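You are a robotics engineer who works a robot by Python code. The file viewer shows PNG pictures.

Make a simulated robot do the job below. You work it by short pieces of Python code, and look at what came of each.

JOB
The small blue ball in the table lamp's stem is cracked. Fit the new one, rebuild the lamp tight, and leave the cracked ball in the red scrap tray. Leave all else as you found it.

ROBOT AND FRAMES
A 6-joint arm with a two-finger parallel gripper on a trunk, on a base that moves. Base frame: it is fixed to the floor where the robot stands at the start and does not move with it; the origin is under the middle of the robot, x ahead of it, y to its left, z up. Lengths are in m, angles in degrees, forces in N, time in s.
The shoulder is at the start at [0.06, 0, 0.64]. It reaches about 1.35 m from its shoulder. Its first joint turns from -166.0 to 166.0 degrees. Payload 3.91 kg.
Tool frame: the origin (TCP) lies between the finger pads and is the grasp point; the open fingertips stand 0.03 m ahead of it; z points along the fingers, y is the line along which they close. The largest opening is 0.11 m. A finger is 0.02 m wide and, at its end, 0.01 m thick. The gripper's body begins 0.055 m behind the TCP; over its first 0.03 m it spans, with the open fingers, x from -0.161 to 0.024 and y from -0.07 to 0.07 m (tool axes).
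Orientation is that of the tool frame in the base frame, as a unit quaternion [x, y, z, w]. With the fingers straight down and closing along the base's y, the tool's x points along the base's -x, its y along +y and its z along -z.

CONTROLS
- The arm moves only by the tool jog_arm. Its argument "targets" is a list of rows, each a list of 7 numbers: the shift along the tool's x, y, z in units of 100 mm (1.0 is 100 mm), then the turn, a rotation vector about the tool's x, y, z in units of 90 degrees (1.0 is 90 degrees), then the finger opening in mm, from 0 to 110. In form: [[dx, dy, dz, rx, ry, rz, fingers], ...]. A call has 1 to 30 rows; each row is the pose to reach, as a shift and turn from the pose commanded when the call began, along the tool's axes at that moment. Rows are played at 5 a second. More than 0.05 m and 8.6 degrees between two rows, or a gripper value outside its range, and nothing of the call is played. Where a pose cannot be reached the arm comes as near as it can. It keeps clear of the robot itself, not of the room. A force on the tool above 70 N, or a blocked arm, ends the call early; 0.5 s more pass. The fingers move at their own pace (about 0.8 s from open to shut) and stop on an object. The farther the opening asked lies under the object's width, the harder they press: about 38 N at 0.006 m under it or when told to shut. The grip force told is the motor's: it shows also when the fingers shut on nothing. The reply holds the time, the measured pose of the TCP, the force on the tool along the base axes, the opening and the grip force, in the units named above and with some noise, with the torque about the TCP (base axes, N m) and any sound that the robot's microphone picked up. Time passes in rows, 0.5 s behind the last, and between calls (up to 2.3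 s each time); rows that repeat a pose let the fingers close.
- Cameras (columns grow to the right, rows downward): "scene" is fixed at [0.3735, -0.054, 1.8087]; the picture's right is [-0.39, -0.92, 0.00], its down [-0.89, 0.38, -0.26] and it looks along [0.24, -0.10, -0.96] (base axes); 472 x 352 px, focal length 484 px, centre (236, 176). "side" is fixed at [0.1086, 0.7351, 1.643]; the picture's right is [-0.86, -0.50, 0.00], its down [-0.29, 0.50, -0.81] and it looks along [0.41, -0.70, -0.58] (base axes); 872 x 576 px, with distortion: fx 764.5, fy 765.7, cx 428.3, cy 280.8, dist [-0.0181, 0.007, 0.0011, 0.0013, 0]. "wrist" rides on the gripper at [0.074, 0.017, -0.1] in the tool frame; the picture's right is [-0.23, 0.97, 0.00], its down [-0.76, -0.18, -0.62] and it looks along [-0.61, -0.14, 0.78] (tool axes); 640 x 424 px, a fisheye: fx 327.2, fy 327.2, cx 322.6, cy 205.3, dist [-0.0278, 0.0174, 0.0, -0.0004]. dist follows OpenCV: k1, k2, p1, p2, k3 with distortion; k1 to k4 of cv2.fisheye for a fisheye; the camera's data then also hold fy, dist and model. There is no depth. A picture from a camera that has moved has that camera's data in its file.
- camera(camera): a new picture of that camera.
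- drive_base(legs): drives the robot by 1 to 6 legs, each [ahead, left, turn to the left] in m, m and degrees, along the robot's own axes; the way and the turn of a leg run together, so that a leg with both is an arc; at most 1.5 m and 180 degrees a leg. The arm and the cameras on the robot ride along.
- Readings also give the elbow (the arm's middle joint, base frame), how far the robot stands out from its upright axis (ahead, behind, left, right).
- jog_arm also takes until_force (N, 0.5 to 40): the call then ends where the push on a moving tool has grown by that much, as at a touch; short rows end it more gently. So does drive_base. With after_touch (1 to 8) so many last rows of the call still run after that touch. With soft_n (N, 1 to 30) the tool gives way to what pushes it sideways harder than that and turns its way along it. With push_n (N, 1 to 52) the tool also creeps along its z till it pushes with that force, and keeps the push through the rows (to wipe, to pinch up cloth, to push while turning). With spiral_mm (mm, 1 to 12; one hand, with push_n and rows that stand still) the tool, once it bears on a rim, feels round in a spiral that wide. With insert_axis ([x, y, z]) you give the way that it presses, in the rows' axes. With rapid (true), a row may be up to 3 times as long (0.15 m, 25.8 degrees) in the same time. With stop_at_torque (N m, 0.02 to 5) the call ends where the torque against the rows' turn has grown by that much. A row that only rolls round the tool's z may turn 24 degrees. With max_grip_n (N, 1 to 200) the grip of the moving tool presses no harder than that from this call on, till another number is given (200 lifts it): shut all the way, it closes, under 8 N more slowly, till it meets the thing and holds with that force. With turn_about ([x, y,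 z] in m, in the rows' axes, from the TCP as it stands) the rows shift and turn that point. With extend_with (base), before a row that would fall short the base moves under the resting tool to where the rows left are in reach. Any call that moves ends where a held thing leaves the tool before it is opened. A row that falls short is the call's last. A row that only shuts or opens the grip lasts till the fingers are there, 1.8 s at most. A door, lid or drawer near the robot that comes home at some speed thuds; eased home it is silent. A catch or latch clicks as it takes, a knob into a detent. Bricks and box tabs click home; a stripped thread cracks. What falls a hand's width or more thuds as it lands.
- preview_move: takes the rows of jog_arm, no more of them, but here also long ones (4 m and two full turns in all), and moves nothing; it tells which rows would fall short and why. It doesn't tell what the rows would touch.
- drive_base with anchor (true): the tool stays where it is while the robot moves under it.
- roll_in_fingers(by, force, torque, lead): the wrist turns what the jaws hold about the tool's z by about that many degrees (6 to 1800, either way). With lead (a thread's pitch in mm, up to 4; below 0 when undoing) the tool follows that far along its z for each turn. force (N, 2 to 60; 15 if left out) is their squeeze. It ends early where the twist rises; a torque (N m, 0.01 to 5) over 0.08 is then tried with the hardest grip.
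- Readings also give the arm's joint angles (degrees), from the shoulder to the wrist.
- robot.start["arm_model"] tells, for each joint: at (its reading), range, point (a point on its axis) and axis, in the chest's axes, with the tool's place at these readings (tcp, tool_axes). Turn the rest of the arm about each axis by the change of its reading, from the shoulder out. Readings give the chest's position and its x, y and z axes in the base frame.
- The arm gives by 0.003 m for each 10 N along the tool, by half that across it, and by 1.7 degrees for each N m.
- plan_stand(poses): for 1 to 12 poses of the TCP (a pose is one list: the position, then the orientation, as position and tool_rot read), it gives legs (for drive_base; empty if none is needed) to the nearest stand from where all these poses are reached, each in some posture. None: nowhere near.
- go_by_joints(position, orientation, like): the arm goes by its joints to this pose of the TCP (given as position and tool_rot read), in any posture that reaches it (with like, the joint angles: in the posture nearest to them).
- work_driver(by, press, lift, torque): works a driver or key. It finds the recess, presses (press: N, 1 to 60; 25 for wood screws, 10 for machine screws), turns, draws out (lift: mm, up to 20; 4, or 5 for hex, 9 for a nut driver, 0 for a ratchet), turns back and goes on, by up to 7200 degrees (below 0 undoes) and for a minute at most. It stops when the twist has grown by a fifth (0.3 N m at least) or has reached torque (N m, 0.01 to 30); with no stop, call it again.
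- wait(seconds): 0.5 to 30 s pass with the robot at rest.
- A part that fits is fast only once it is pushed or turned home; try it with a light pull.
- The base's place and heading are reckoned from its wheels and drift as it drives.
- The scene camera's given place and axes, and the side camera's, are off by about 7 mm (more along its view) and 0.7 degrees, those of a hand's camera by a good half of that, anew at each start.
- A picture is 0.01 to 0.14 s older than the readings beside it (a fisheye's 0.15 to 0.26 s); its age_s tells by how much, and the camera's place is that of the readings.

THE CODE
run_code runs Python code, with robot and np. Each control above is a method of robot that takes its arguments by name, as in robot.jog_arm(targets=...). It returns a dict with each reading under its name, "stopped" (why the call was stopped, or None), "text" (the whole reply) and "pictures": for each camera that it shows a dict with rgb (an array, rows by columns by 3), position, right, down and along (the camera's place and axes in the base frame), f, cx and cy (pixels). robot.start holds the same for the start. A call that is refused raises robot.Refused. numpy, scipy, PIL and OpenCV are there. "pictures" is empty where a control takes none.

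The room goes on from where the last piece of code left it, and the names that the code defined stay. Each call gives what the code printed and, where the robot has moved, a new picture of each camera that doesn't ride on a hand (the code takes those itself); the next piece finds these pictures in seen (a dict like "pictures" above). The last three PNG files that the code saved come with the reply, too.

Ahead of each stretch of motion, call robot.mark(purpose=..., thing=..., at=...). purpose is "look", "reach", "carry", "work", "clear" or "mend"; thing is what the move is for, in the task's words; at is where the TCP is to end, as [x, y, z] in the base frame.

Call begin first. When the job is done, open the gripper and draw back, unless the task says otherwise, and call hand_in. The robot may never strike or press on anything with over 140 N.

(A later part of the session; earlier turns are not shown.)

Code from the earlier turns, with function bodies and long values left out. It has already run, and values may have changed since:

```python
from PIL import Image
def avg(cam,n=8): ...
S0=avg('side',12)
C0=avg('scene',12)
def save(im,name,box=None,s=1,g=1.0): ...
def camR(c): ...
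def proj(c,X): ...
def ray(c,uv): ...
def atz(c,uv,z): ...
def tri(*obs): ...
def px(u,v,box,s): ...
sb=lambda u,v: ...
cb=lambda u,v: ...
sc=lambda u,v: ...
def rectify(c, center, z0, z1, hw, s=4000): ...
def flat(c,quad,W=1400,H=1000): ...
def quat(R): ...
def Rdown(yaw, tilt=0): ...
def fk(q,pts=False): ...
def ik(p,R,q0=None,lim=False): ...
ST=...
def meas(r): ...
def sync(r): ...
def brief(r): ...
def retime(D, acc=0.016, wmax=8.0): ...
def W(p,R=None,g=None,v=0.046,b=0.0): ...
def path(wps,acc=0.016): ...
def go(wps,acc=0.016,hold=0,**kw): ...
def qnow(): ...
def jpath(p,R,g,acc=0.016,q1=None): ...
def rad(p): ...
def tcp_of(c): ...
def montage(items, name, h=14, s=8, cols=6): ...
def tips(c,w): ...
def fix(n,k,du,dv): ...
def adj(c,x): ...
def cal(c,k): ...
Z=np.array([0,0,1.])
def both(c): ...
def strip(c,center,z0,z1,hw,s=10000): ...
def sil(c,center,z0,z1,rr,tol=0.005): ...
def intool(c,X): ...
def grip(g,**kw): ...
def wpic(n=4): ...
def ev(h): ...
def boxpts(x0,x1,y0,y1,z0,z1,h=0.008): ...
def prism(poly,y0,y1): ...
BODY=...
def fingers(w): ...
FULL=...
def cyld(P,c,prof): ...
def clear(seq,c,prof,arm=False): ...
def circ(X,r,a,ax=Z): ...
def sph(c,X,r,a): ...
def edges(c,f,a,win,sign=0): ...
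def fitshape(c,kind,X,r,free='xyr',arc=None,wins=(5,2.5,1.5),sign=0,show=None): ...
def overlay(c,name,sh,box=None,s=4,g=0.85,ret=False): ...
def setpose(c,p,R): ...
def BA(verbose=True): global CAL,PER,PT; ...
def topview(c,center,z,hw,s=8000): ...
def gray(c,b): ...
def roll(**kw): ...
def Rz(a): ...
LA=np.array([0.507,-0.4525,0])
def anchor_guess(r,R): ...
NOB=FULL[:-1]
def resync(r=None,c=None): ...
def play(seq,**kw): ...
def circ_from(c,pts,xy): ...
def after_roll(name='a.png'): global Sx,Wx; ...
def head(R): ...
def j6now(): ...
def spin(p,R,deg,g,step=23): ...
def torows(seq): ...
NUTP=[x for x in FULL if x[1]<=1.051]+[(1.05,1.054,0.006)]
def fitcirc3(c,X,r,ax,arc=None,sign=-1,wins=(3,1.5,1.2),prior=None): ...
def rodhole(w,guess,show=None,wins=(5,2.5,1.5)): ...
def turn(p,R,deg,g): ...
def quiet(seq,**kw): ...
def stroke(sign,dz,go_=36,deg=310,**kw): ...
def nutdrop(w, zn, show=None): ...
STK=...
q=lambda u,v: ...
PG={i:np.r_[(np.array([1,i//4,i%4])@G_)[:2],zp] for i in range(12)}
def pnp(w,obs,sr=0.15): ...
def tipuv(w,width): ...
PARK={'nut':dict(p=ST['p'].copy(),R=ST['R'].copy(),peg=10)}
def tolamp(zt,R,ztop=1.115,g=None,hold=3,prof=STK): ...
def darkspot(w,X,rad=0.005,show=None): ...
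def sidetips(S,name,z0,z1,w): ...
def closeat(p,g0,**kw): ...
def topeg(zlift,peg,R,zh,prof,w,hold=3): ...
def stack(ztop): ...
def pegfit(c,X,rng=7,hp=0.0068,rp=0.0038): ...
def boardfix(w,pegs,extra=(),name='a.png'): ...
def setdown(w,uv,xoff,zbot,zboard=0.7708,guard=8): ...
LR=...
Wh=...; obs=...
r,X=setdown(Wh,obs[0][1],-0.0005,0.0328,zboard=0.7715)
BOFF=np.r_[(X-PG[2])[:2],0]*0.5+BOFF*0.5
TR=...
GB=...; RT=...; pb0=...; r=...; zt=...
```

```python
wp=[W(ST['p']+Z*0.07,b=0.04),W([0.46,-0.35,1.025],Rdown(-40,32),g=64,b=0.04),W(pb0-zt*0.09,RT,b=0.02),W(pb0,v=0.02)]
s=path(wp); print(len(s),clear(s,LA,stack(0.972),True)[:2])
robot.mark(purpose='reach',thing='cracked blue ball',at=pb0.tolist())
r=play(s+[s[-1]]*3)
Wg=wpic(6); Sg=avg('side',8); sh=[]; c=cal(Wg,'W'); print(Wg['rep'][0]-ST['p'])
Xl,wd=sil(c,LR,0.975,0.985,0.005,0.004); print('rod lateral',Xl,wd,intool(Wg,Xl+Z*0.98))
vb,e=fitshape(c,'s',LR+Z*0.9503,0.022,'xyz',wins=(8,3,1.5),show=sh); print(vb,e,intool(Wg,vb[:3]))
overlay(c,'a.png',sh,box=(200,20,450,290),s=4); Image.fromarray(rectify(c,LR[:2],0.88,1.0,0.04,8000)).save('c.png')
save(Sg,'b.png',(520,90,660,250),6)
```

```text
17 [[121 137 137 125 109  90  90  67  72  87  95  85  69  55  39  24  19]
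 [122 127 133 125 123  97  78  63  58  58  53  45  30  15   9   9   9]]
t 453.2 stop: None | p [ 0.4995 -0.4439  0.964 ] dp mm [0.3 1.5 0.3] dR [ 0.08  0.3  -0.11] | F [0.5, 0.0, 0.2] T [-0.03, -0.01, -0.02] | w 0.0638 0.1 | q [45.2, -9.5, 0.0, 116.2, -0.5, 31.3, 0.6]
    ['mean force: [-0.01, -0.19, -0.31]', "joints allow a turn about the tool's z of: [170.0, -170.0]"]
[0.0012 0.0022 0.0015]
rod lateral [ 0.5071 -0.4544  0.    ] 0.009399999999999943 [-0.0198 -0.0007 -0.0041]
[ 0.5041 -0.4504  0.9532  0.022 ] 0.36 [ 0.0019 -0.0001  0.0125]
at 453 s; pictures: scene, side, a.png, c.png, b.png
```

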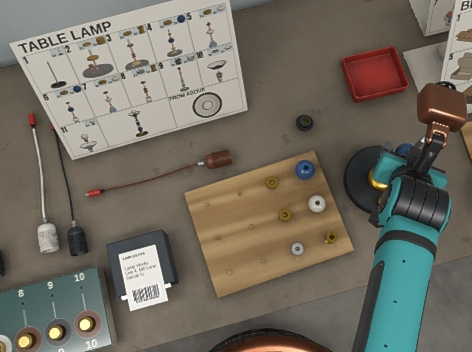

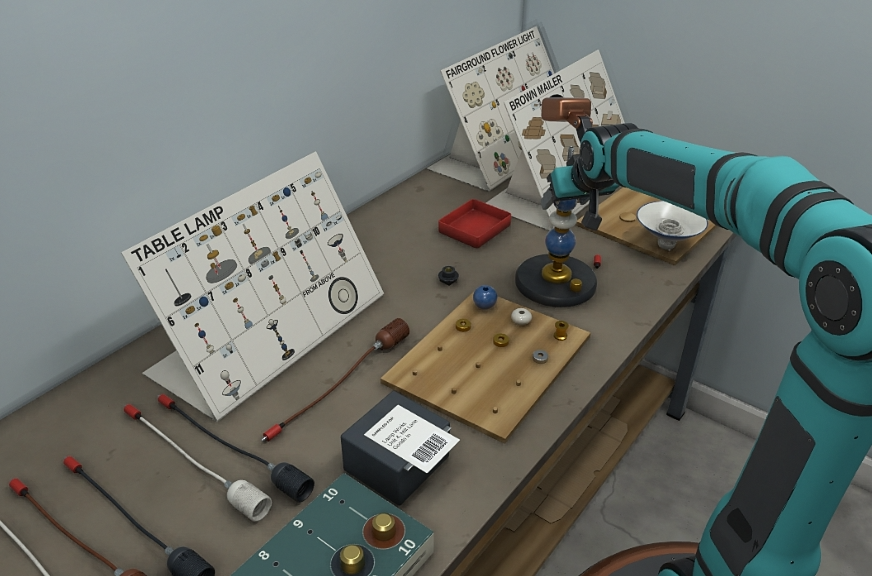

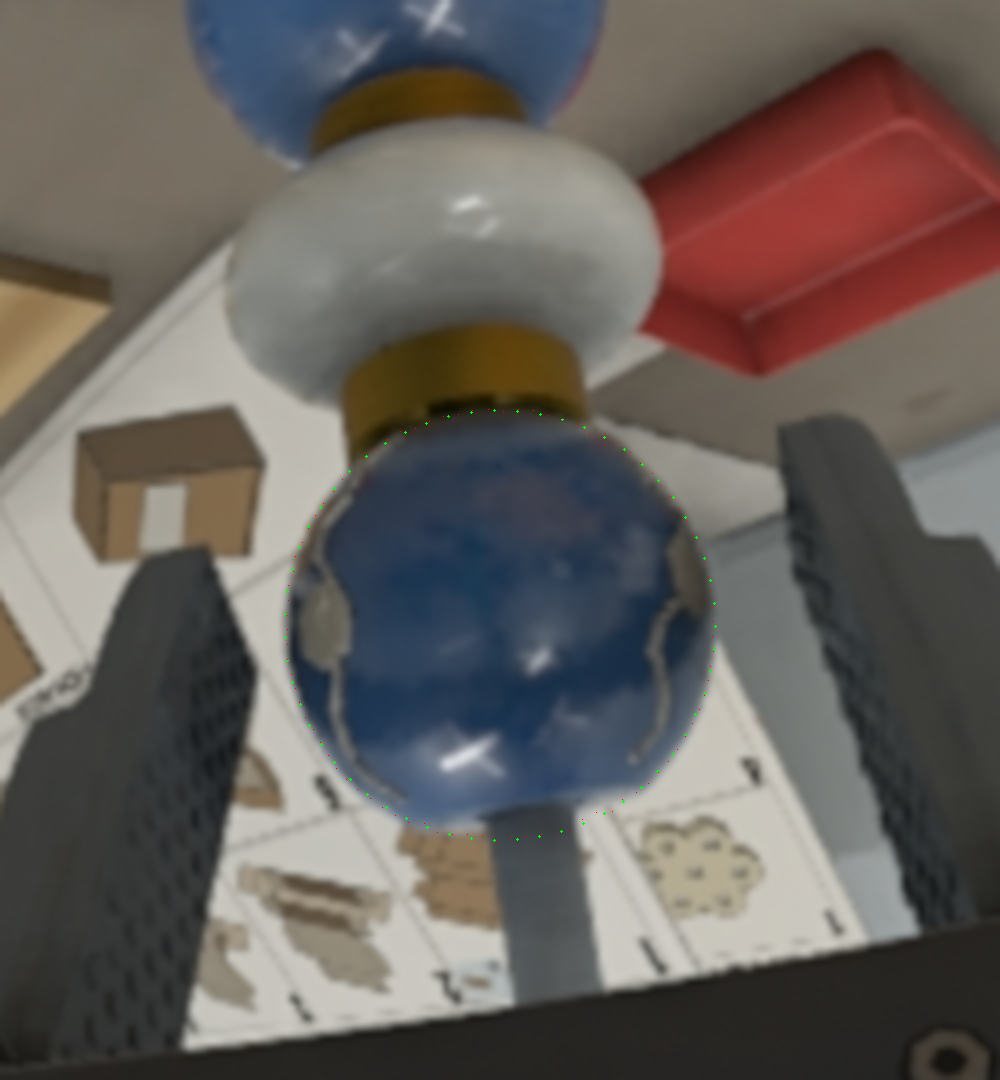

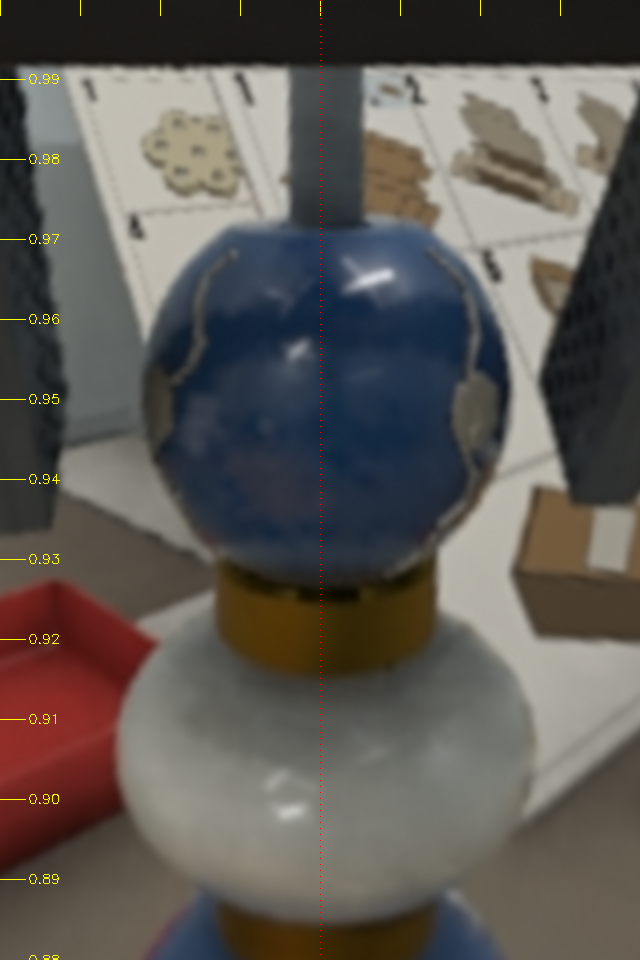

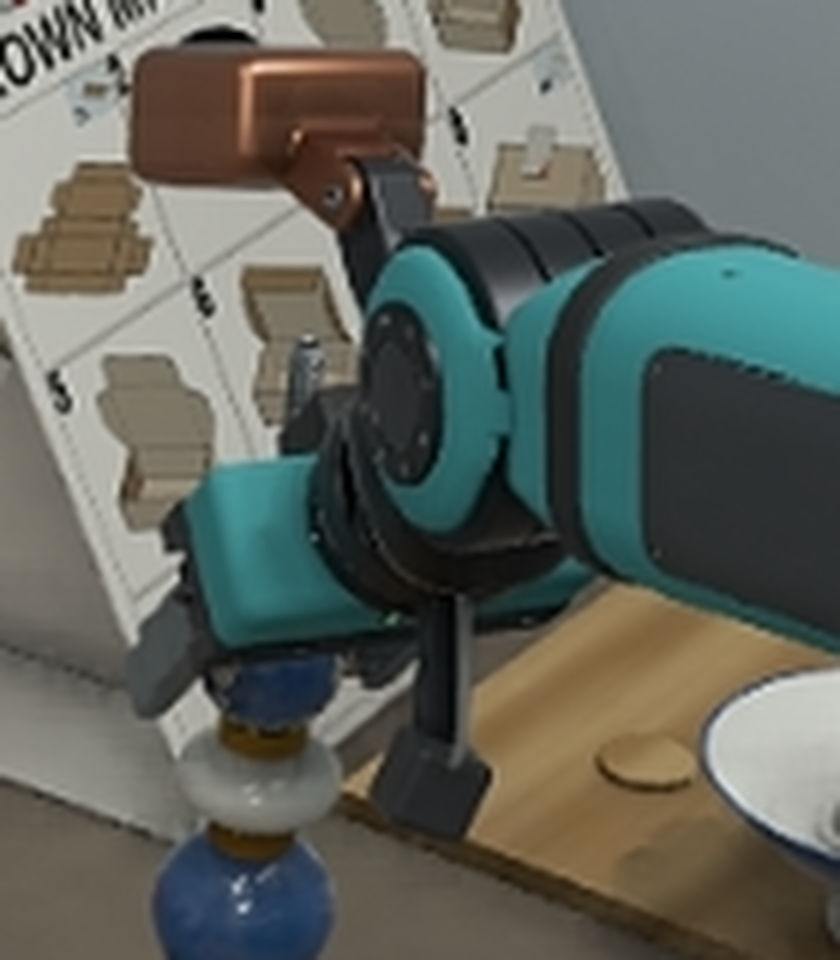

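```python
r=closeat(ST['p']+ST['R']@np.array([0,-0.0007,0]),64)
BALL_ON=dict(p=ST['p'].copy(),R=ST['R'].copy()); Wk=wpic(6); c=cal(Wk,'W')
vb,e=fitshape(c,'s',ST['p']+zt*GB,0.0228,'xyz',wins=(4,2,1.5),arc=[(-45,45),(135,225),(235,305)]); print(vb,e,intool(Wk,vb[:3]))
RTr=Rdown(-75,42); ball_tr=np.array([0.741,-0.543,0.0]); ptr=ball_tr-RTr[:,2]*GB
p=ST['p'].copy()
wp=[W(p+Z*0.155,v=0.025,b=0.016),W([0.60,-0.385,1.10],Rdown(-50,42),b=0.06),W(ptr+Z*0.93,RTr,b=0.06),W(ptr+Z*0.825,v=0.03)]
s=path(wp); print(len(s)); print(clear([(a,b,45) for a,b,_ in s],LA,stack(0.93),True))
print([round(cyld(np.array([a+b[:,2]*GB]),LA,stack(0.93))*1000-23) for a,b,_ in s])
# mailer card as a sheet of points
m0=PT['mail_bl']; up=PT['card_tr']-PT['card_br']; mt=atz(cal(S0,'S'),(502.5,100),1.0255); mr=atz(cal(S0,'S'),(638.5,163),0.765); print(m0,mt,mr)
MAIL=np.array([m0+(mt-m0)*a+(mr-m0)*b for a in np.linspace(0,1,30) for b in np.linspace(0,1,40)])
from scipy.spatial import cKDTree
TM=cKDTree(MAIL); print([round(TM.query(a+BODY@b.T)[0].min()*1000) for a,b,_ in s+[(ptr+Z*0.786,RTr,0)]])
print(robot.preview_move(targets=torows(s))['text']); q=qnow()
for a,b,_ in s[::3]+[s[-1]]: q,_e=ik(a,b,q); print(np.round(q))
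```

```text
t 454.7 stop: None | p [ 0.4996 -0.4444  0.9638] dp mm [0.9 1.5 0.1] dR [ 0.13  0.16 -0.06] | F [-0.4, -0.5, 1.4] T [0.0, 0.02, 0.01] | w 0.0448 17.9 | q [45.4, -9.4, 0.0, 116.2, -0.3, 31.3, 0.4]
    ["joints allow a turn about the tool's z of: [170.0, -170.0]"]
[ 0.5059 -0.4527  0.9523  0.0228] 0.32 [0.0003 0.0003 0.015 ]
21
[[ 19  24  30  48  66  84 100 100  93  83  70  58  59  74  95 116 122 118 112 112 109]
 [ 13  16  16  16  16  17  31  30  29  49  69  81  91 113 139 153 156 158 149 137 134]
 [198 220 244 269 293 318 339 342 337 329 312 290 263 236 208 182 154 125  96  73  65]
 [100 110 124 140 158 177 193 195 191 190 179 160 139 125 114 106  98  91  87  86  86]]
[-23, -23, -23, -23, -23, -2, 19, 24, 37, 64, 88, 106, 127, 145, 163, 181, 186, 174, 162, 154, 153]
[ 0.5825 -0.6316  0.7655] [ 0.7334 -0.6534  1.0255] [ 0.5223 -1.0398  0.765 ]
[261, 270, 281, 292, 305, 319, 331, 330, 322, 310, 286, 253, 213, 171, 130, 95, 70, 57, 49, 45, 44, 46]
every row is in reach
[ 46.  -9. 116.   0.  32.  -0.]
[ 46. -10. 109.   0.  39.  -0.]
[ 45. -10. 102.  -0.  47.   0.]
[ 35.  -7. 100. -13.  47.  19.]
[ 32.   2.  97. -26.  46.  41.]
[ 32.  14.  91. -36.  47.  59.]
[ 32.  19.  94. -42.  43.  69.]
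[ 32.  20.  96. -45.  41.  72.]
at 455 s; pictures: scene, side
```

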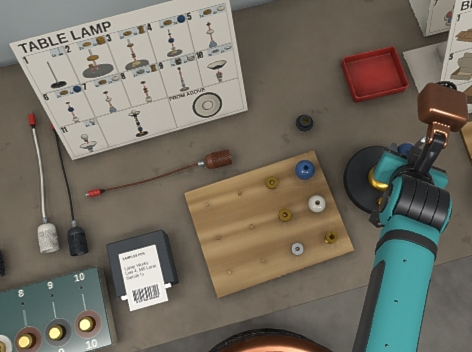

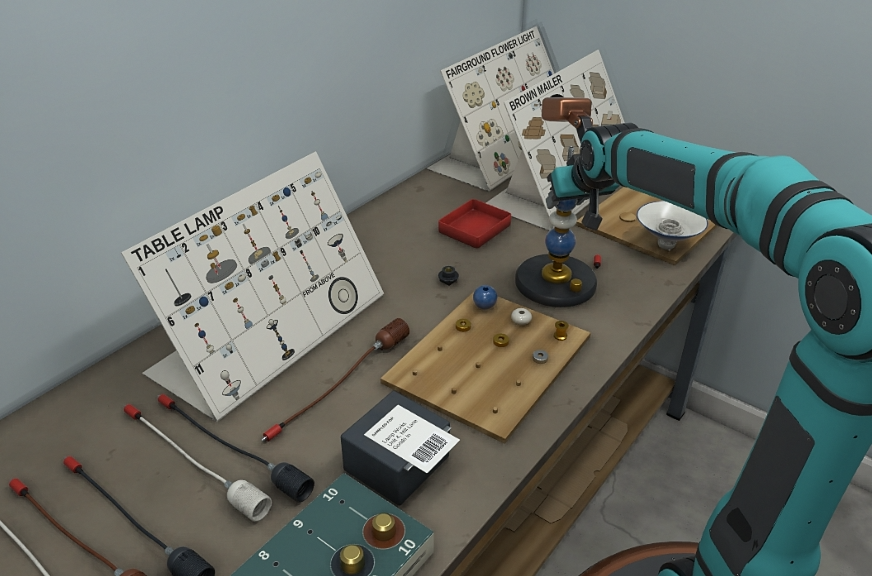

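```python
import inspect
print(ST['p'],ST['g'],head(ST['R']))
print(len(s)); 
for x in s: print(np.round(x[0],4),np.round(head(x[1]),1),x[2])
print(ptr,RTr)
```

```text
[ 0.4987 -0.4459  0.9637] 0 -45.39999999999999
21
[ 0.4987 -0.4459  0.9715] -45.4 0
[ 0.4987 -0.4459  0.9932] -45.4 0
[ 0.4987 -0.4459  1.0177] -45.4 0
[ 0.4987 -0.4459  1.0422] -45.4 0
[ 0.4987 -0.4459  1.0667] -45.4 0
[ 0.4987 -0.4459  1.0913] -45.4 0
[ 0.5007 -0.4447  1.1121] -45.5 0
[ 0.5162 -0.4354  1.1155] -46.2 0
[ 0.5419 -0.42    1.1107] -47.4 0
[ 0.575  -0.4039  1.1024] -49.2 0
[ 0.6076 -0.4033  1.0855] -52.2 0
[ 0.6323 -0.4193  1.0633] -55.9 0
[ 0.6556 -0.4441  1.0368] -60.1 0
[ 0.68   -0.47    1.0091] -64.5 0
[ 0.7041 -0.4955  0.9818] -68.9 0
[ 0.7223 -0.5148  0.9554] -72.2 0
[ 0.7328 -0.526   0.9271] -74.1 0
[ 0.7373 -0.5308  0.8985] -74.9 0
[ 0.7379 -0.5314  0.8691] -75.0 0
[ 0.7379 -0.5314  0.8461] -75.0 0
[ 0.7379 -0.5314  0.8384] -75.0 0
[ 0.7379 -0.5314  0.0134] [[-0.1923  0.9659  0.1732]
 [ 0.7178  0.2588 -0.6463]
 [-0.6691  0.     -0.7431]]
at 455 s; pictures: none, as the robot has not moved
```

```python
robot.mark(purpose='carry',thing='cracked blue ball',at=[float(x) for x in ptr+Z*0.784])
r=play(s+[s[-1]]*2)
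Wt=wpic(); save(Wt,'w.png')
```

```text
t 459.6 stop: None | p [ 0.738  -0.5311  0.838 ] dp mm [ 0.1  0.3 -0.4] dR [-0.09  0.13  0.1 ] | F [-0.3, 0.2, -0.7] T [0.02, -0.02, 0.01] | w 0.0448 18.1 | q [31.8, 19.0, 0.0, 96.3, -45.0, 40.5, 72.0]
    ['mean force: [0.31, 0.39, -0.78]', "joints allow a turn about the tool's z of: [100.0, -240.0]"]
at 460 s; pictures: scene, side, w.png
```

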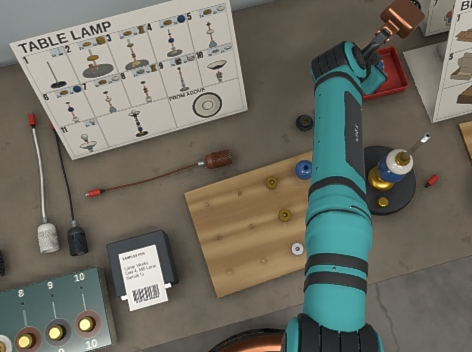

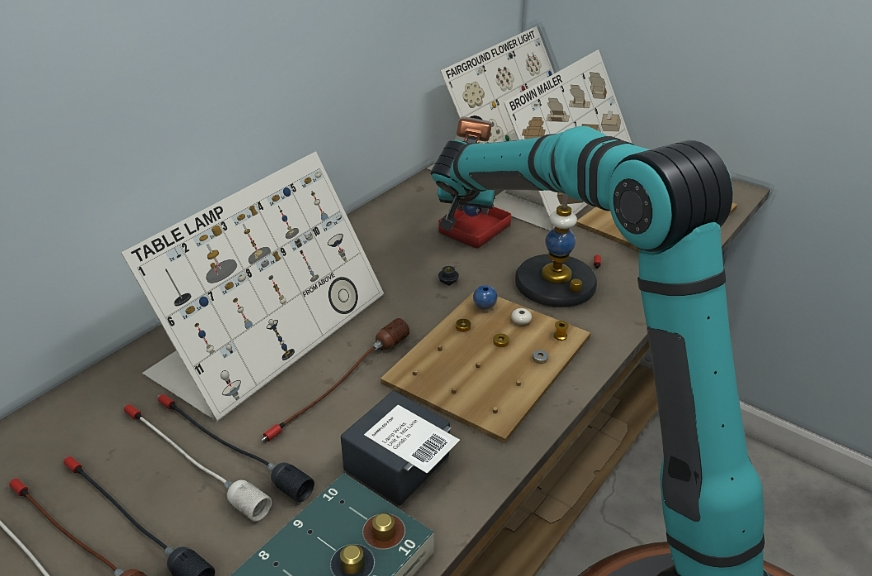

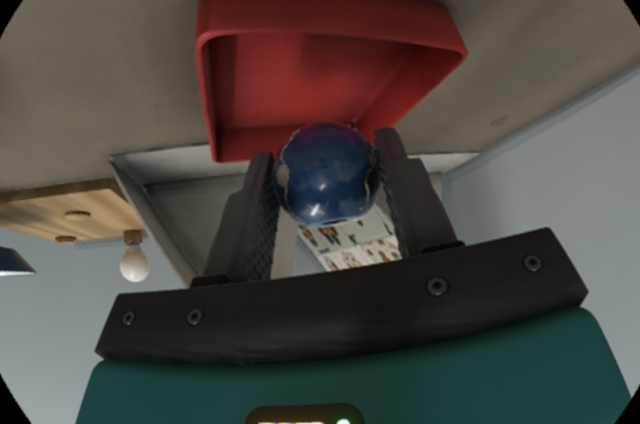

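```python
r=go([W(ptr+Z*0.795,v=0.02),W(ptr+Z*0.783,v=0.005)],until_force=3,hold=1)
Wt=wpic(); save(Wt,'w.png'); print(ST['p'])
```

```text
t 461.7 stop: None | p [ 0.7378 -0.5308  0.7971] dp mm [-0.1  0.6  0.7] dR [-0.24  0.11  0.09] | F [0.1, -0.1, -1.2] T [0.0, 0.0, 0.0] | w 0.0448 18.2 | q [31.8, 20.5, 0.0, 98.6, -48.5, 37.9, 76.5]
    ["joints allow a turn about the tool's z of: [90.0, -250.0]"]
[ 0.7379 -0.5314  0.7964]
at 462 s; pictures: scene, side, w.png
```

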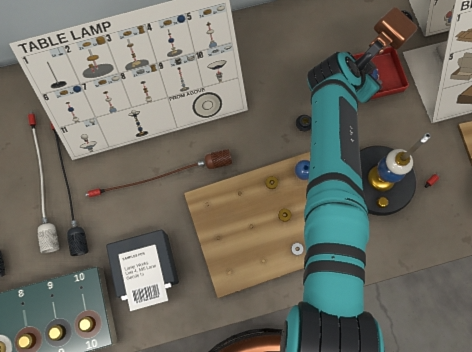

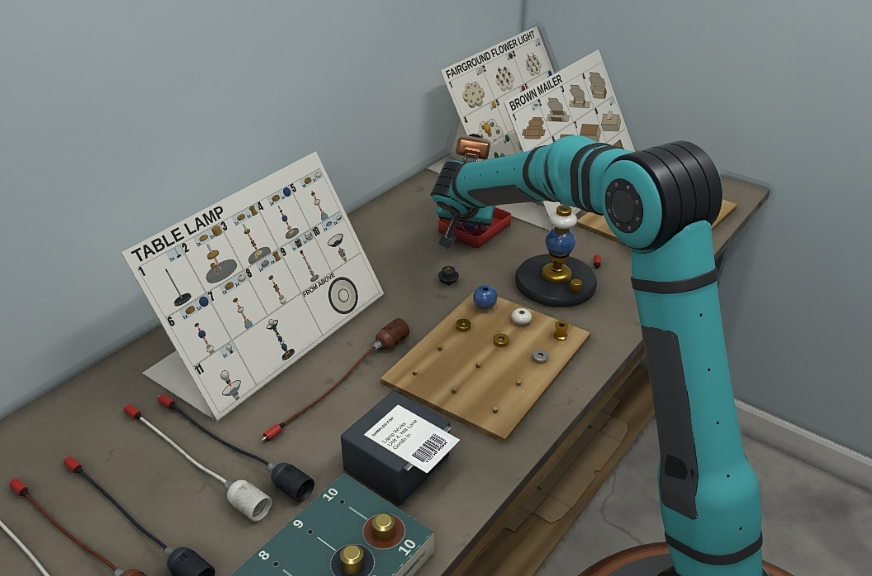

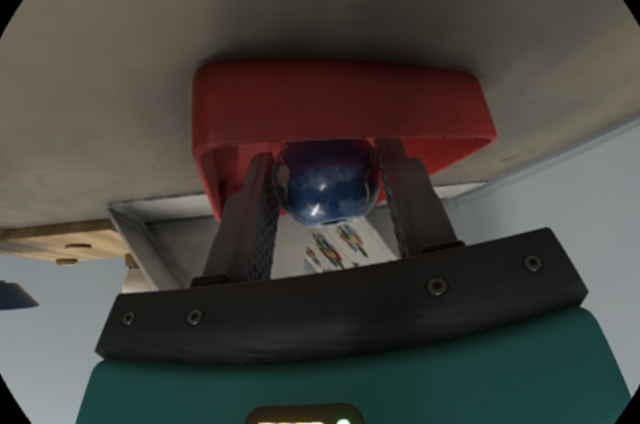

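```python
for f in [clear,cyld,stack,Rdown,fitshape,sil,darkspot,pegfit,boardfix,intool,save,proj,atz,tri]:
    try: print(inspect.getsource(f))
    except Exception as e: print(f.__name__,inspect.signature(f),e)
print(type(BODY), np.shape(BODY)); 
try: print(np.min(BODY,0),np.max(BODY,0))
except Exception as e: print(e)
print(PARK); print(PG); print(STK,NUTP,NOB,FULL,GB,BOFF,LR,LA,BALL_ON)
```

```text
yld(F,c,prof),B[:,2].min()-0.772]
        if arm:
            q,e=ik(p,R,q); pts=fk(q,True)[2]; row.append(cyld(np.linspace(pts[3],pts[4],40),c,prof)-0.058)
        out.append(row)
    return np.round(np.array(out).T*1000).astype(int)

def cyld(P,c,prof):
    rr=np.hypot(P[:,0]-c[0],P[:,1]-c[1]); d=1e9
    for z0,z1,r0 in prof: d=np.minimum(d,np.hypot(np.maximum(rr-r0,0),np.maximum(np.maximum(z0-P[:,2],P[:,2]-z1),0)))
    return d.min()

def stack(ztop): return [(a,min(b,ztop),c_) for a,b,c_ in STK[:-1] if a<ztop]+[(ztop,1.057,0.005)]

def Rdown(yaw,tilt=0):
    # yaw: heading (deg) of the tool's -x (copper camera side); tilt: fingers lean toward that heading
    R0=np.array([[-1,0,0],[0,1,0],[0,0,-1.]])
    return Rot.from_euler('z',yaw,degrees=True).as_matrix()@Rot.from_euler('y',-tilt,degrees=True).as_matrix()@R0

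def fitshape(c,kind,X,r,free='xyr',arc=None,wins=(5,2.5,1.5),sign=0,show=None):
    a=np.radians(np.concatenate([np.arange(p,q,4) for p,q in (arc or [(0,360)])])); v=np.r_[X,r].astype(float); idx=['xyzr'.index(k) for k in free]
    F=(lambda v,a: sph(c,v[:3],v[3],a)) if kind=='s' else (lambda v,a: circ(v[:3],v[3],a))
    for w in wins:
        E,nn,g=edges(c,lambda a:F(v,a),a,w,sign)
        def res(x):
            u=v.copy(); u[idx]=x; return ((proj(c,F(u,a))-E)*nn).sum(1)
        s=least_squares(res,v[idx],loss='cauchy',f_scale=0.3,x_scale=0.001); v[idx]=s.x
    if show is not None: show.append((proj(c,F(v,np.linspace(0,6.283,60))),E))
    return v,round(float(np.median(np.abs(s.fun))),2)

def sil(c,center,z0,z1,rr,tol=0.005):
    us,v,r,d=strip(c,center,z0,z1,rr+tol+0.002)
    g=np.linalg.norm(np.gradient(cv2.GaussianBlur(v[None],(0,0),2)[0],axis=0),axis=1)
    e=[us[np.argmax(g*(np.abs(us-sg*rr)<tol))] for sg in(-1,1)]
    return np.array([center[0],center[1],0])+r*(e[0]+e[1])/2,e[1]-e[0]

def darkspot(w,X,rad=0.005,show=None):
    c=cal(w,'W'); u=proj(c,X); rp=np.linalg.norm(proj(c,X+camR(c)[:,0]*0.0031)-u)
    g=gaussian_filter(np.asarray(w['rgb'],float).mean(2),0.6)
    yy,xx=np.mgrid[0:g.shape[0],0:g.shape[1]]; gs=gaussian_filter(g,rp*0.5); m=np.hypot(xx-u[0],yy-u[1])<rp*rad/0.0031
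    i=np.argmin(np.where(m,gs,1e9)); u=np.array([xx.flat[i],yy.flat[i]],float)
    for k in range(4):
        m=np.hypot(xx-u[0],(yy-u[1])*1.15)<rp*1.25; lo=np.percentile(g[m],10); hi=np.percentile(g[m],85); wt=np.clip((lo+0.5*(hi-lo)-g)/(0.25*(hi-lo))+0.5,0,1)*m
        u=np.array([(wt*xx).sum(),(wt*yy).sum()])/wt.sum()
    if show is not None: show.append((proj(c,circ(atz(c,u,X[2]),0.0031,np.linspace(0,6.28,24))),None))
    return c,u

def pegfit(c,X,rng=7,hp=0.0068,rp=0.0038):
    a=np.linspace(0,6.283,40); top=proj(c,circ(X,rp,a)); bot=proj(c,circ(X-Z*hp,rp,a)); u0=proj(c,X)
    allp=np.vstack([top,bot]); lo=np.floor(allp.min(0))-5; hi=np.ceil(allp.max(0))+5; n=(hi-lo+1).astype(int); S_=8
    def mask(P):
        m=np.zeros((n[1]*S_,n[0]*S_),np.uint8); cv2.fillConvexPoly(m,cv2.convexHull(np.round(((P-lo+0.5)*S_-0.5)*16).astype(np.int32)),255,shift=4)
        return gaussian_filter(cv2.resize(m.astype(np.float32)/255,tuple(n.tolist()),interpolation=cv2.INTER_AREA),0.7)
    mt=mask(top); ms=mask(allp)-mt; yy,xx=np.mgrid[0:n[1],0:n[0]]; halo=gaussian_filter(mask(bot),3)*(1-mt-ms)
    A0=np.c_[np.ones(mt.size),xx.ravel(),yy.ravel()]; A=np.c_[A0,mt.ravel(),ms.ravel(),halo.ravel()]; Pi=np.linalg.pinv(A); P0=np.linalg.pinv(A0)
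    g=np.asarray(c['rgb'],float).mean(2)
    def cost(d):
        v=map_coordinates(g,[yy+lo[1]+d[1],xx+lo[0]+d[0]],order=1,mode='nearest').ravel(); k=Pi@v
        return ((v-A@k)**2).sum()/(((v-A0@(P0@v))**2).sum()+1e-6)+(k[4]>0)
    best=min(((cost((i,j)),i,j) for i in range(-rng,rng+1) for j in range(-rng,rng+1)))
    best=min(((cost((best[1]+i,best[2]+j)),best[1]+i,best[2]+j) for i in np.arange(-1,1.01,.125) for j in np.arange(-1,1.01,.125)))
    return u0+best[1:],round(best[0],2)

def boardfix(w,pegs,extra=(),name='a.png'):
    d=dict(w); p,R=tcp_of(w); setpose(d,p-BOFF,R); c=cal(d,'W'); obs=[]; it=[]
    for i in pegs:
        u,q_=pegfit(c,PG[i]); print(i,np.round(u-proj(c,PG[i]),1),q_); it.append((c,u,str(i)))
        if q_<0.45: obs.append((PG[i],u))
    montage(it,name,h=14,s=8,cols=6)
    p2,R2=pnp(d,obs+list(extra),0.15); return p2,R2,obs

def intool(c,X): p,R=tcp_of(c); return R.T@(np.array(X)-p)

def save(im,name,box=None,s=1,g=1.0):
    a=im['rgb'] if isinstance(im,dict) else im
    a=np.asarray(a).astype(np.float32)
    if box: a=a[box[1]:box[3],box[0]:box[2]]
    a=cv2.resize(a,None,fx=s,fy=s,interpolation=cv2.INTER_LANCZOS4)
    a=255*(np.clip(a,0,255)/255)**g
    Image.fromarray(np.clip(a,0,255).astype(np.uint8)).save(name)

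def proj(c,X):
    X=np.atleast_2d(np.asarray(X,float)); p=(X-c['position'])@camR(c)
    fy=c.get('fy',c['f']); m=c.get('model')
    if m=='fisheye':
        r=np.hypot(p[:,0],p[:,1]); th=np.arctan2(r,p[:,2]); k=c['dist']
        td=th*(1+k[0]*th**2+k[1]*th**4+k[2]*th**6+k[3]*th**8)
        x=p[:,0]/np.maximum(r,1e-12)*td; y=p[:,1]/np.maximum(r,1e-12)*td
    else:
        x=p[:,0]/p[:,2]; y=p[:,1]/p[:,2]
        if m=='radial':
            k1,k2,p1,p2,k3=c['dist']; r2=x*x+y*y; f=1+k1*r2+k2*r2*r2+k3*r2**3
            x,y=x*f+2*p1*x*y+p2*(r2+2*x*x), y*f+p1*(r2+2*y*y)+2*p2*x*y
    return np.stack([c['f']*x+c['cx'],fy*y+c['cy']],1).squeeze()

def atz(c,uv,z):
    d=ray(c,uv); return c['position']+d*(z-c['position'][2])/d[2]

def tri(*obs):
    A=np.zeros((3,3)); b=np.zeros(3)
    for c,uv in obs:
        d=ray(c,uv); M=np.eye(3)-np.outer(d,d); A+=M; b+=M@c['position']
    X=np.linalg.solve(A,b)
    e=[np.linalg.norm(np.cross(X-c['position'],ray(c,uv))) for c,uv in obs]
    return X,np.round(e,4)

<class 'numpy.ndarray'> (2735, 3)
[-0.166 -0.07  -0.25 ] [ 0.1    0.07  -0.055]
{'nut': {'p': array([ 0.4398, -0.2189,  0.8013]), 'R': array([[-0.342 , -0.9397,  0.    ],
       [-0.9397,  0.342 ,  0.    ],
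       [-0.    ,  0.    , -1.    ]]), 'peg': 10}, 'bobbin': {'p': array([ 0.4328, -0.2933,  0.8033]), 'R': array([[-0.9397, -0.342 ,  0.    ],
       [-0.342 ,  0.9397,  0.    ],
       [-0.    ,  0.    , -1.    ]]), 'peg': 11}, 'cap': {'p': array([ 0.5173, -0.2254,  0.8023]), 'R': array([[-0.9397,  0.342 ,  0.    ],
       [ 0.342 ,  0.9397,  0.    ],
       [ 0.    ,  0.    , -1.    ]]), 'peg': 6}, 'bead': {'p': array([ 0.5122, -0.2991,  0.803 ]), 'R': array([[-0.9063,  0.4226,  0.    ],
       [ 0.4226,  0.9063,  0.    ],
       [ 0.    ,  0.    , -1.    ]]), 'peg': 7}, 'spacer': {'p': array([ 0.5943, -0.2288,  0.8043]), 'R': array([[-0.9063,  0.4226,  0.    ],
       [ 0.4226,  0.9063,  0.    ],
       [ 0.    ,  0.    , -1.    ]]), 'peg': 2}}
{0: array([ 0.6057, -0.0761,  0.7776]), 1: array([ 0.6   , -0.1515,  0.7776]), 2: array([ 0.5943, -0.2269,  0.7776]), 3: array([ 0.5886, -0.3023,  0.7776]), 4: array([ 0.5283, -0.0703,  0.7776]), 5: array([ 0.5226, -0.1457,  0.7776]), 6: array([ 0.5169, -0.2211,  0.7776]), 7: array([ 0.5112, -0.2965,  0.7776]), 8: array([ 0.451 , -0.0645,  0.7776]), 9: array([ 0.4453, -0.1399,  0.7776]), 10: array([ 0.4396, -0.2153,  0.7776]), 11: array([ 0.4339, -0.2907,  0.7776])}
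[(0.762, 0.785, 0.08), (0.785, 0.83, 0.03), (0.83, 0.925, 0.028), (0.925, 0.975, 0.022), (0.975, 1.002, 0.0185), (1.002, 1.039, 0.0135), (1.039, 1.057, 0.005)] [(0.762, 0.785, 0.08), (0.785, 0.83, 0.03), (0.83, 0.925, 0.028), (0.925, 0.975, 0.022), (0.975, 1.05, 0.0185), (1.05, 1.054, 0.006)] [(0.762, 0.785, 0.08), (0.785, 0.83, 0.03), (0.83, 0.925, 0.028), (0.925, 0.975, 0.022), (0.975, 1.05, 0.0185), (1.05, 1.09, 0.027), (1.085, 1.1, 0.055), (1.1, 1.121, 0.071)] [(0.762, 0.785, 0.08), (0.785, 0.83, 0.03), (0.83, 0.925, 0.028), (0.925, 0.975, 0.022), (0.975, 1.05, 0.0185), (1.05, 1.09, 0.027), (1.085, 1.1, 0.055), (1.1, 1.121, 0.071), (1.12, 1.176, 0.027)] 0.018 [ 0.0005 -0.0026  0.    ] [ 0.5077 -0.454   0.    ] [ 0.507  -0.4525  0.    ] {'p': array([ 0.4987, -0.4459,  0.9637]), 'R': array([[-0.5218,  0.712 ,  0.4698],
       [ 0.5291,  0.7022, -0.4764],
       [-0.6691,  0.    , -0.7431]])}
at 462 s; pictures: none, as the robot has not moved
```

```python
NB=np.array([0.5888,-0.3027,0.7925])+BOFF
parts={'nut':(10,0.013,0.783),'bobbin':(11,0.0135,0.809),'cap':(6,0.0135,0.78),'bead':(7,0.0185,0.795),'spacer':(2,0.0135,0.78)}
def boardclear(seq,skip=()):
    out={}
    for k,(pg,rr,zt) in parts.items():
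        if k in skip: continue
        c=PG[pg]+BOFF; m=1
        for p,R,g in seq:
            F=np.array([[x,sy*(max(g,20)/2000+y),z] for x in(-.01,.01) for sy in(-1,1) for y in(0,.01) for z in np.linspace(-.055,.03,12)])
            m=min(m,cyld(np.vstack([BODY,F])@R.T+p,c,[(0.77,zt,rr)]))
        out[k]=round(m*1000)
    return out
for h in(-30,-45.4):
    R=Rdown(h,42); p=NB-R[:,2]*0.017
    print(h,p,boardclear([(p,R,64)]),clear([(p,R,64)],LA,stack(0.93),True).T)
B=BODY@ST['R'].T+ST['p']; print(B[:,2].min())
S1=avg('side',6); save(S1,'a.png',(420,180,640,380),4)
```

```text
-30 [ 0.5794 -0.2996  0.8051] {'nut': 26, 'bobbin': 52, 'cap': 36, 'bead': 27, 'spacer': 23} [[ 60  40  32 143]]
-45.4 [ 0.5813 -0.2972  0.8051] {'nut': 41, 'bobbin': 50, 'cap': 33, 'bead': 20, 'spacer': 28} [[ 79  44  32 170]]
0.794860290864718
at 462 s; pictures: a.png
```

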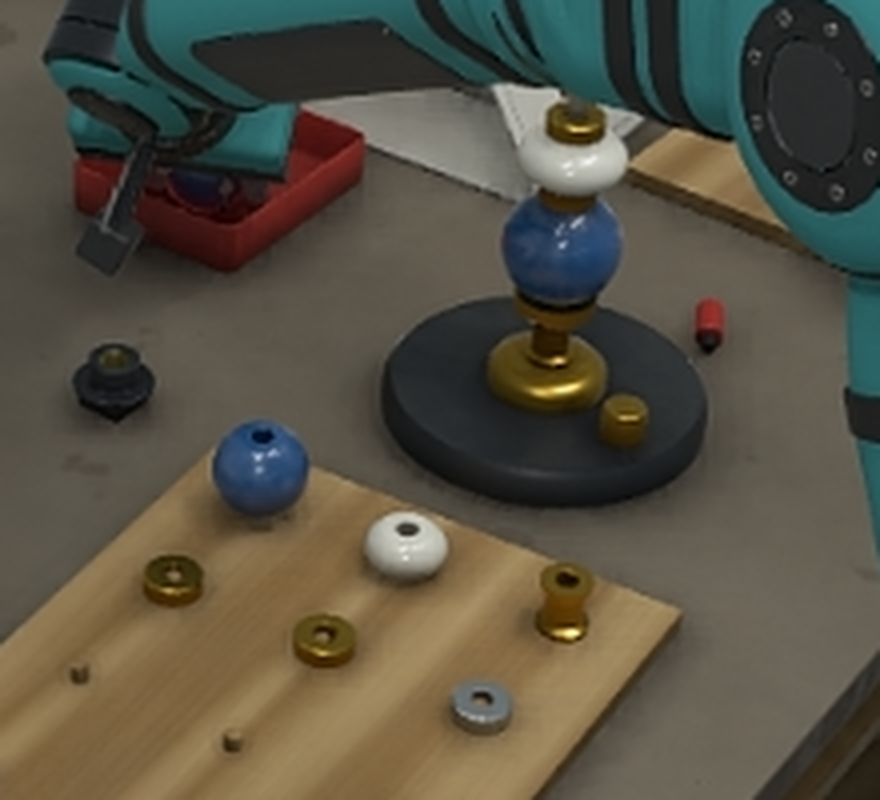

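```python
r=go([W(ST['p']-Z*0.003,v=0.004)],until_force=2.5)
robot.mark(purpose='clear',thing='cracked blue ball',at=[float(x) for x in ST['p']+Z*0.08])
grip(53)
pN=NB-RT[:,2]*0.017
wp=[W(ST['p']+Z*0.085,g=53,v=0.03,b=0.035),W(pN+Z*0.085,RT,g=66,b=0.04),W(pN+Z*0.03,v=0.03)]
s=path(wp); print(len(s),clear(s,LA,stack(0.93),True).min(1),boardclear(s)); pv=robot.preview_move(targets=torows(s))['text']; assert 'every row' in pv,pv
robot.mark(purpose='reach',thing='new blue ball',at=[float(x) for x in pN])
r=play(s+[s[-1]]*3)
Wn=wpic(); save(Wn,'w.png')
```

```text
t 462.9 stop: stopped in row 2: the force on the tool changed by as much as was asked; the commanded pose now lies on the row's line, as far along as the tool got | p [ 0.7383 -0.531   0.7947] dp mm [0.4 0.4 1.3] dR [-0.17  0.19  0.07] | F [-0.7, -0.8, 0.8] T [0.0, 0.02, 0.0] | w 0.0448 18.5 | q [31.8, 20.6, 0.0, 98.7, -48.6, 37.8, 76.6]
    ["joints allow a turn about the tool's z of: [90.0, -250.0]", "stopped in row 2: the force on the tool changed by as much as was asked; the commanded pose now lies on the row's line, as far along as the tool got"]
t 463.6 stop: None | p [ 0.7385 -0.5306  0.7949] dp mm [0.6 0.8 0.2] dR [-0.09  0.13  0.1 ] | F [-0.6, 0.5, -0.1] T [0.01, 0.03, 0.0] | w 0.0527 0.1 | q [31.8, 20.6, 0.0, 98.6, -48.4, 37.9, 76.5]
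    ['mean force: [-0.1, 0.24, -0.25]', "joints allow a turn about the tool's z of: [90.0, -250.0]"]
13 [53 52 29 86] {'nut': 62, 'bobbin': 69, 'cap': 58, 'bead': 39, 'spacer': 47}
t 466.8 stop: None | p [ 0.5808 -0.2954  0.8358] dp mm [-0.5  1.8  0.7] dR [-0.24  0.04  0.06] | F [0.6, 0.4, 0.2] T [0.0, 0.01, -0.04] | w 0.0657 0.1 | q [24.9, -7.0, 0.0, 128.3, -37.8, 22.8, 51.0]
    ['mean force: [0.22, -0.04, -0.14]', "joints allow a turn about the tool's z of: [120.0, -220.0]"]
at 467 s; pictures: scene, side, w.png
```

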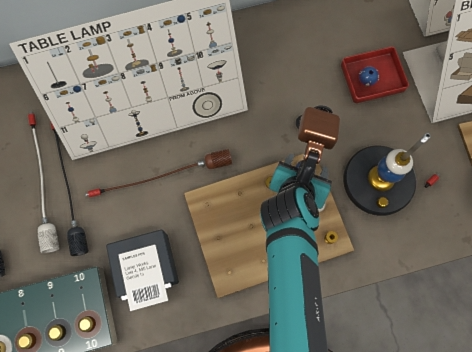

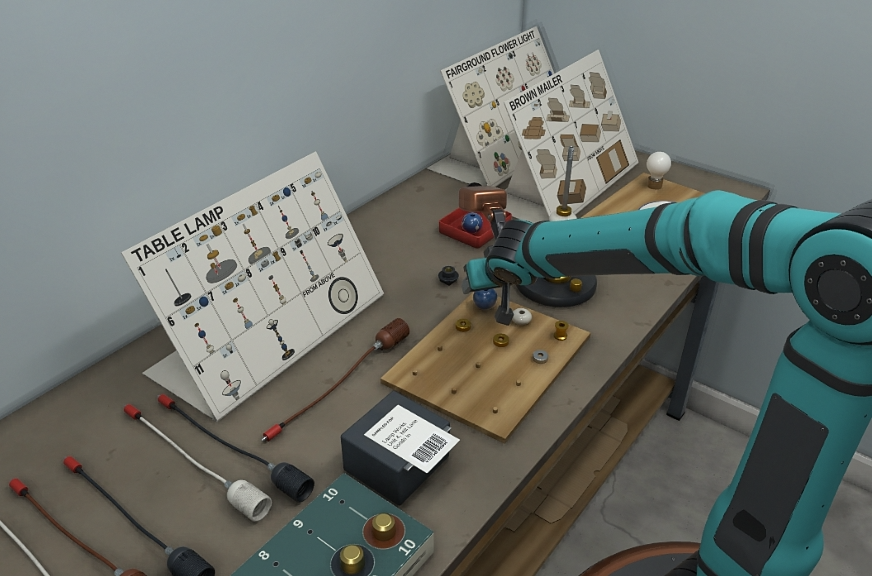

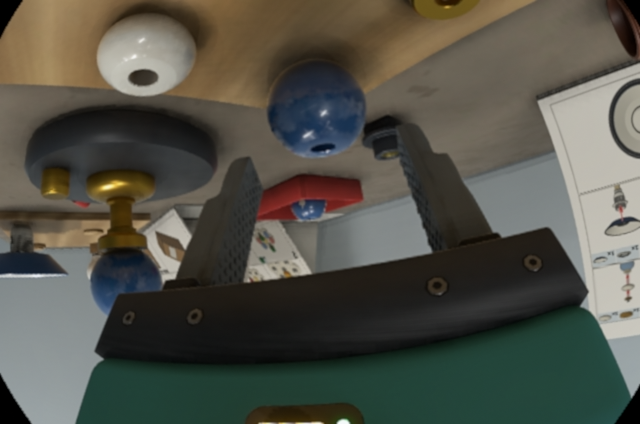

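```python
c=cal(Wn,'W'); print(Wn['rep'][0],ST['p'])
sh=[]
v,e=fitshape(c,'s',NB,0.0228,'xyz',wins=(8,4,2,1.5),show=sh); print(v,e,intool(Wn,v[:3]))
v2,e=fitshape(c,'s',np.r_[v[:2],0.7925],0.0228,'xyr',wins=(4,2,1.5)); print(v2,e,intool(Wn,v2[:3]))
# same fit on the cracked ball, for reference
ck=cal(Wk,'W'); pk,Rk=tcp_of(Wk); vk,e=fitshape(ck,'s',pk+Rk[:,2]*0.016,0.0228,'xyz',arc=[(50,130),(230,310)]); print(vk,e,intool(Wk,vk[:3]))
save(Wn,'b.png',(250,40,390,180),6)
```

```text
[ 0.5808 -0.2946  0.8367] [ 0.5813 -0.2972  0.8351]
[ 0.5913 -0.307   0.7902  0.0228] 0.32 [0.0196 0.0003 0.0427]
[ 0.5886 -0.3035  0.7925  0.0221] 0.34 [0.0213 0.0008 0.0382]
[ 0.5064 -0.4528  0.952   0.0228] 0.27 [0.0001 0.0006 0.0155]
at 467 s; pictures: b.png
```

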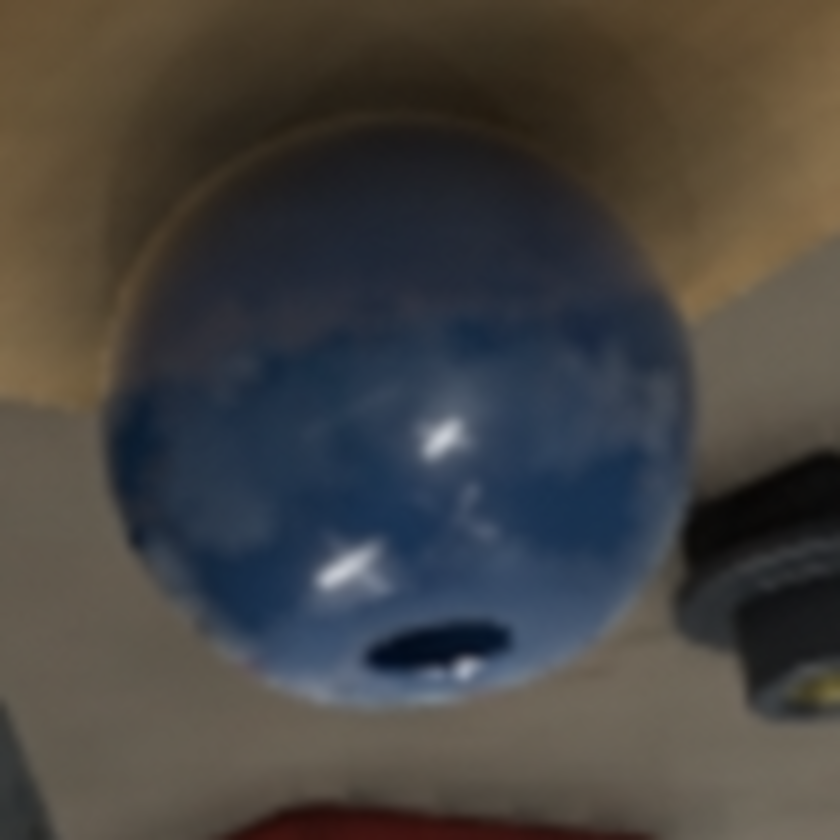

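```python
b=np.array([0.590,-0.3053,0.7913]); pN=b-RT[:,2]*0.0168+RT[:,1]*0.0003; print(pN)
s=path([W(pN,v=0.025,g=60)]); r=play(s+[(pN,RT,0)],max_grip_n=20)
r=robot.wait(seconds=0.5); print(r['gripper_width'],r['force'])
Wn2=wpic(); save(Wn2,'w.png')
c=cal(Wn2,'W'); vk,e=fitshape(c,'s',ST['p']+RT[:,2]*0.016,0.0228,'xyz',arc=[(50,130),(230,310)]); print(vk,e,intool(Wn2,vk[:3]))
A=np.hstack([Wk['rgb'][100:260,250:410],Wn2['rgb'][100:260,250:410]]); save(A,'a.png',None,4)
```

```text
[ 0.5823 -0.2971  0.8038]
t 468.8 stop: None | p [ 0.5813 -0.296   0.8067] dp mm [-1.   1.1  2.9] dR [-0.24  0.32  0.03] | F [0.1, -0.1, 1.4] T [-0.01, -0.01, 0.0] | w 0.045 18.8 | q [24.9, -5.3, 0.0, 130.1, -43.3, 20.3, 56.8]
    ["joints allow a turn about the tool's z of: [110.0, -230.0]"]
0.045 [1.0, -0.2, 2.0]
[ 0.5903 -0.3048  0.7898  0.0228] 0.29 [0.0011 0.0002 0.0178]
at 469 s; pictures: scene, side, w.png, a.png
```

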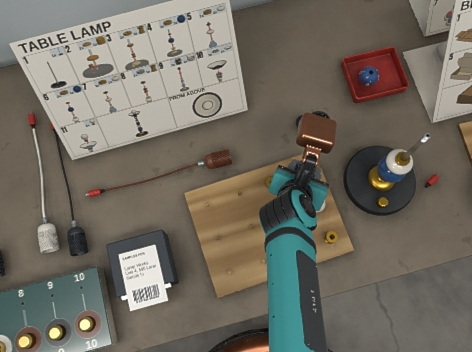

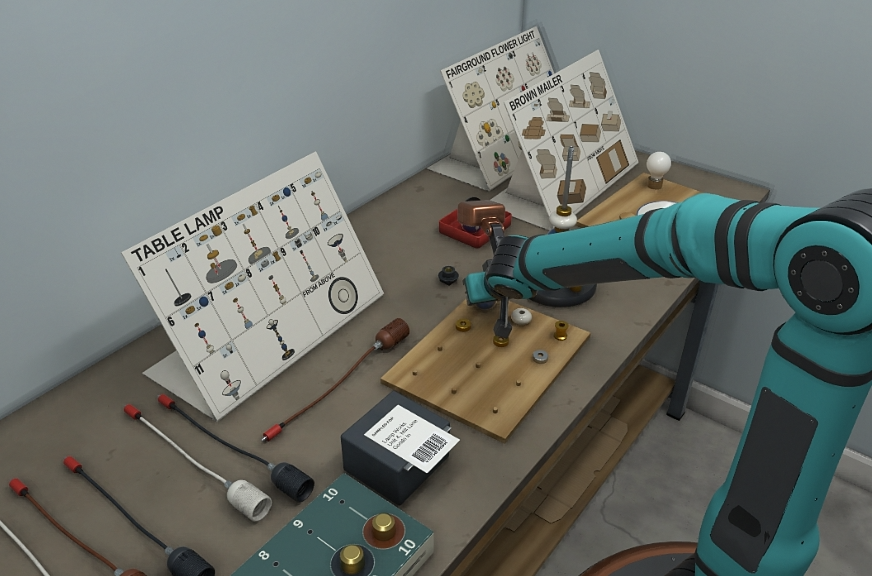

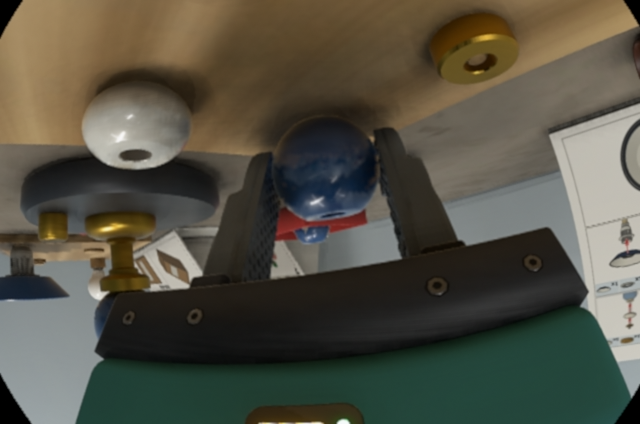

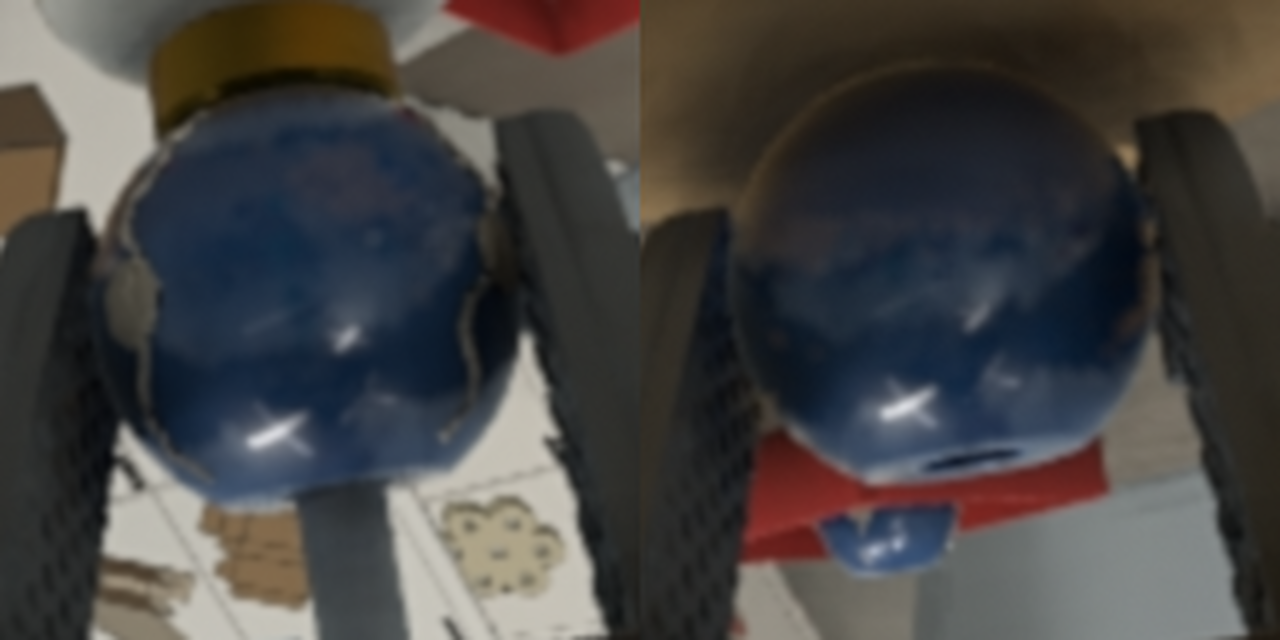

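```python
bt=intool(Wn2,vk[:3]); off=RT@bt; print(off)
pH=np.r_[(BALL_ON['p']-np.array([0.0002,-0.0006,0]))[:2],1.101]
p=ST['p']; mid=np.r_[p[:2]*0.75+pH[:2]*0.25,1.09]
wp=[W(p+Z*0.08,b=0.04),W(mid,b=0.06),W(np.r_[pH[:2],1.116],b=0.015),W(pH,v=0.025)]
s=path(wp); cl=clear([(a,b_,45) for a,b_,g in s],LA,stack(0.93),True); print(len(s),cl.min(1))
print([round((cyld((a+off)[None],LA,stack(0.93))-0.023)*1000) for a,_,_ in s])
pv=robot.preview_move(targets=torows(s))['text']; assert 'every row' in pv,pv
robot.mark(purpose='carry',thing='new blue ball',at=[float(pH[0]),float(pH[1]),0.965])
r=play(s+[s[-1]]*3)
Wh=wpic(6); save(Wh,'w.png'); save(Wh,'a.png',(240,0,420,240),4)
```

```text
[ 0.0079 -0.0077 -0.0139]
14 [ 83  22  38 171]
[67, 73, 88, 107, 110, 104, 112, 106, 87, 60, 31, 20, 15, 7]
t 472.8 stop: None | p [ 0.4973 -0.4431  1.1019] dp mm [-1.2  2.2  0.9] dR [-0.26  0.17 -0.1 ] | F [1.0, -0.5, -0.9] T [0.04, 0.0, 0.01] | w 0.045 18.3 | q [45.2, -10.9, 0.0, 103.2, -0.4, 45.4, 0.3]
    ['mean force: [-0.1, -0.11, -1.25]', "joints allow a turn about the tool's z of: [170.0, -170.0]"]
at 473 s; pictures: scene, side, w.png, a.png
```

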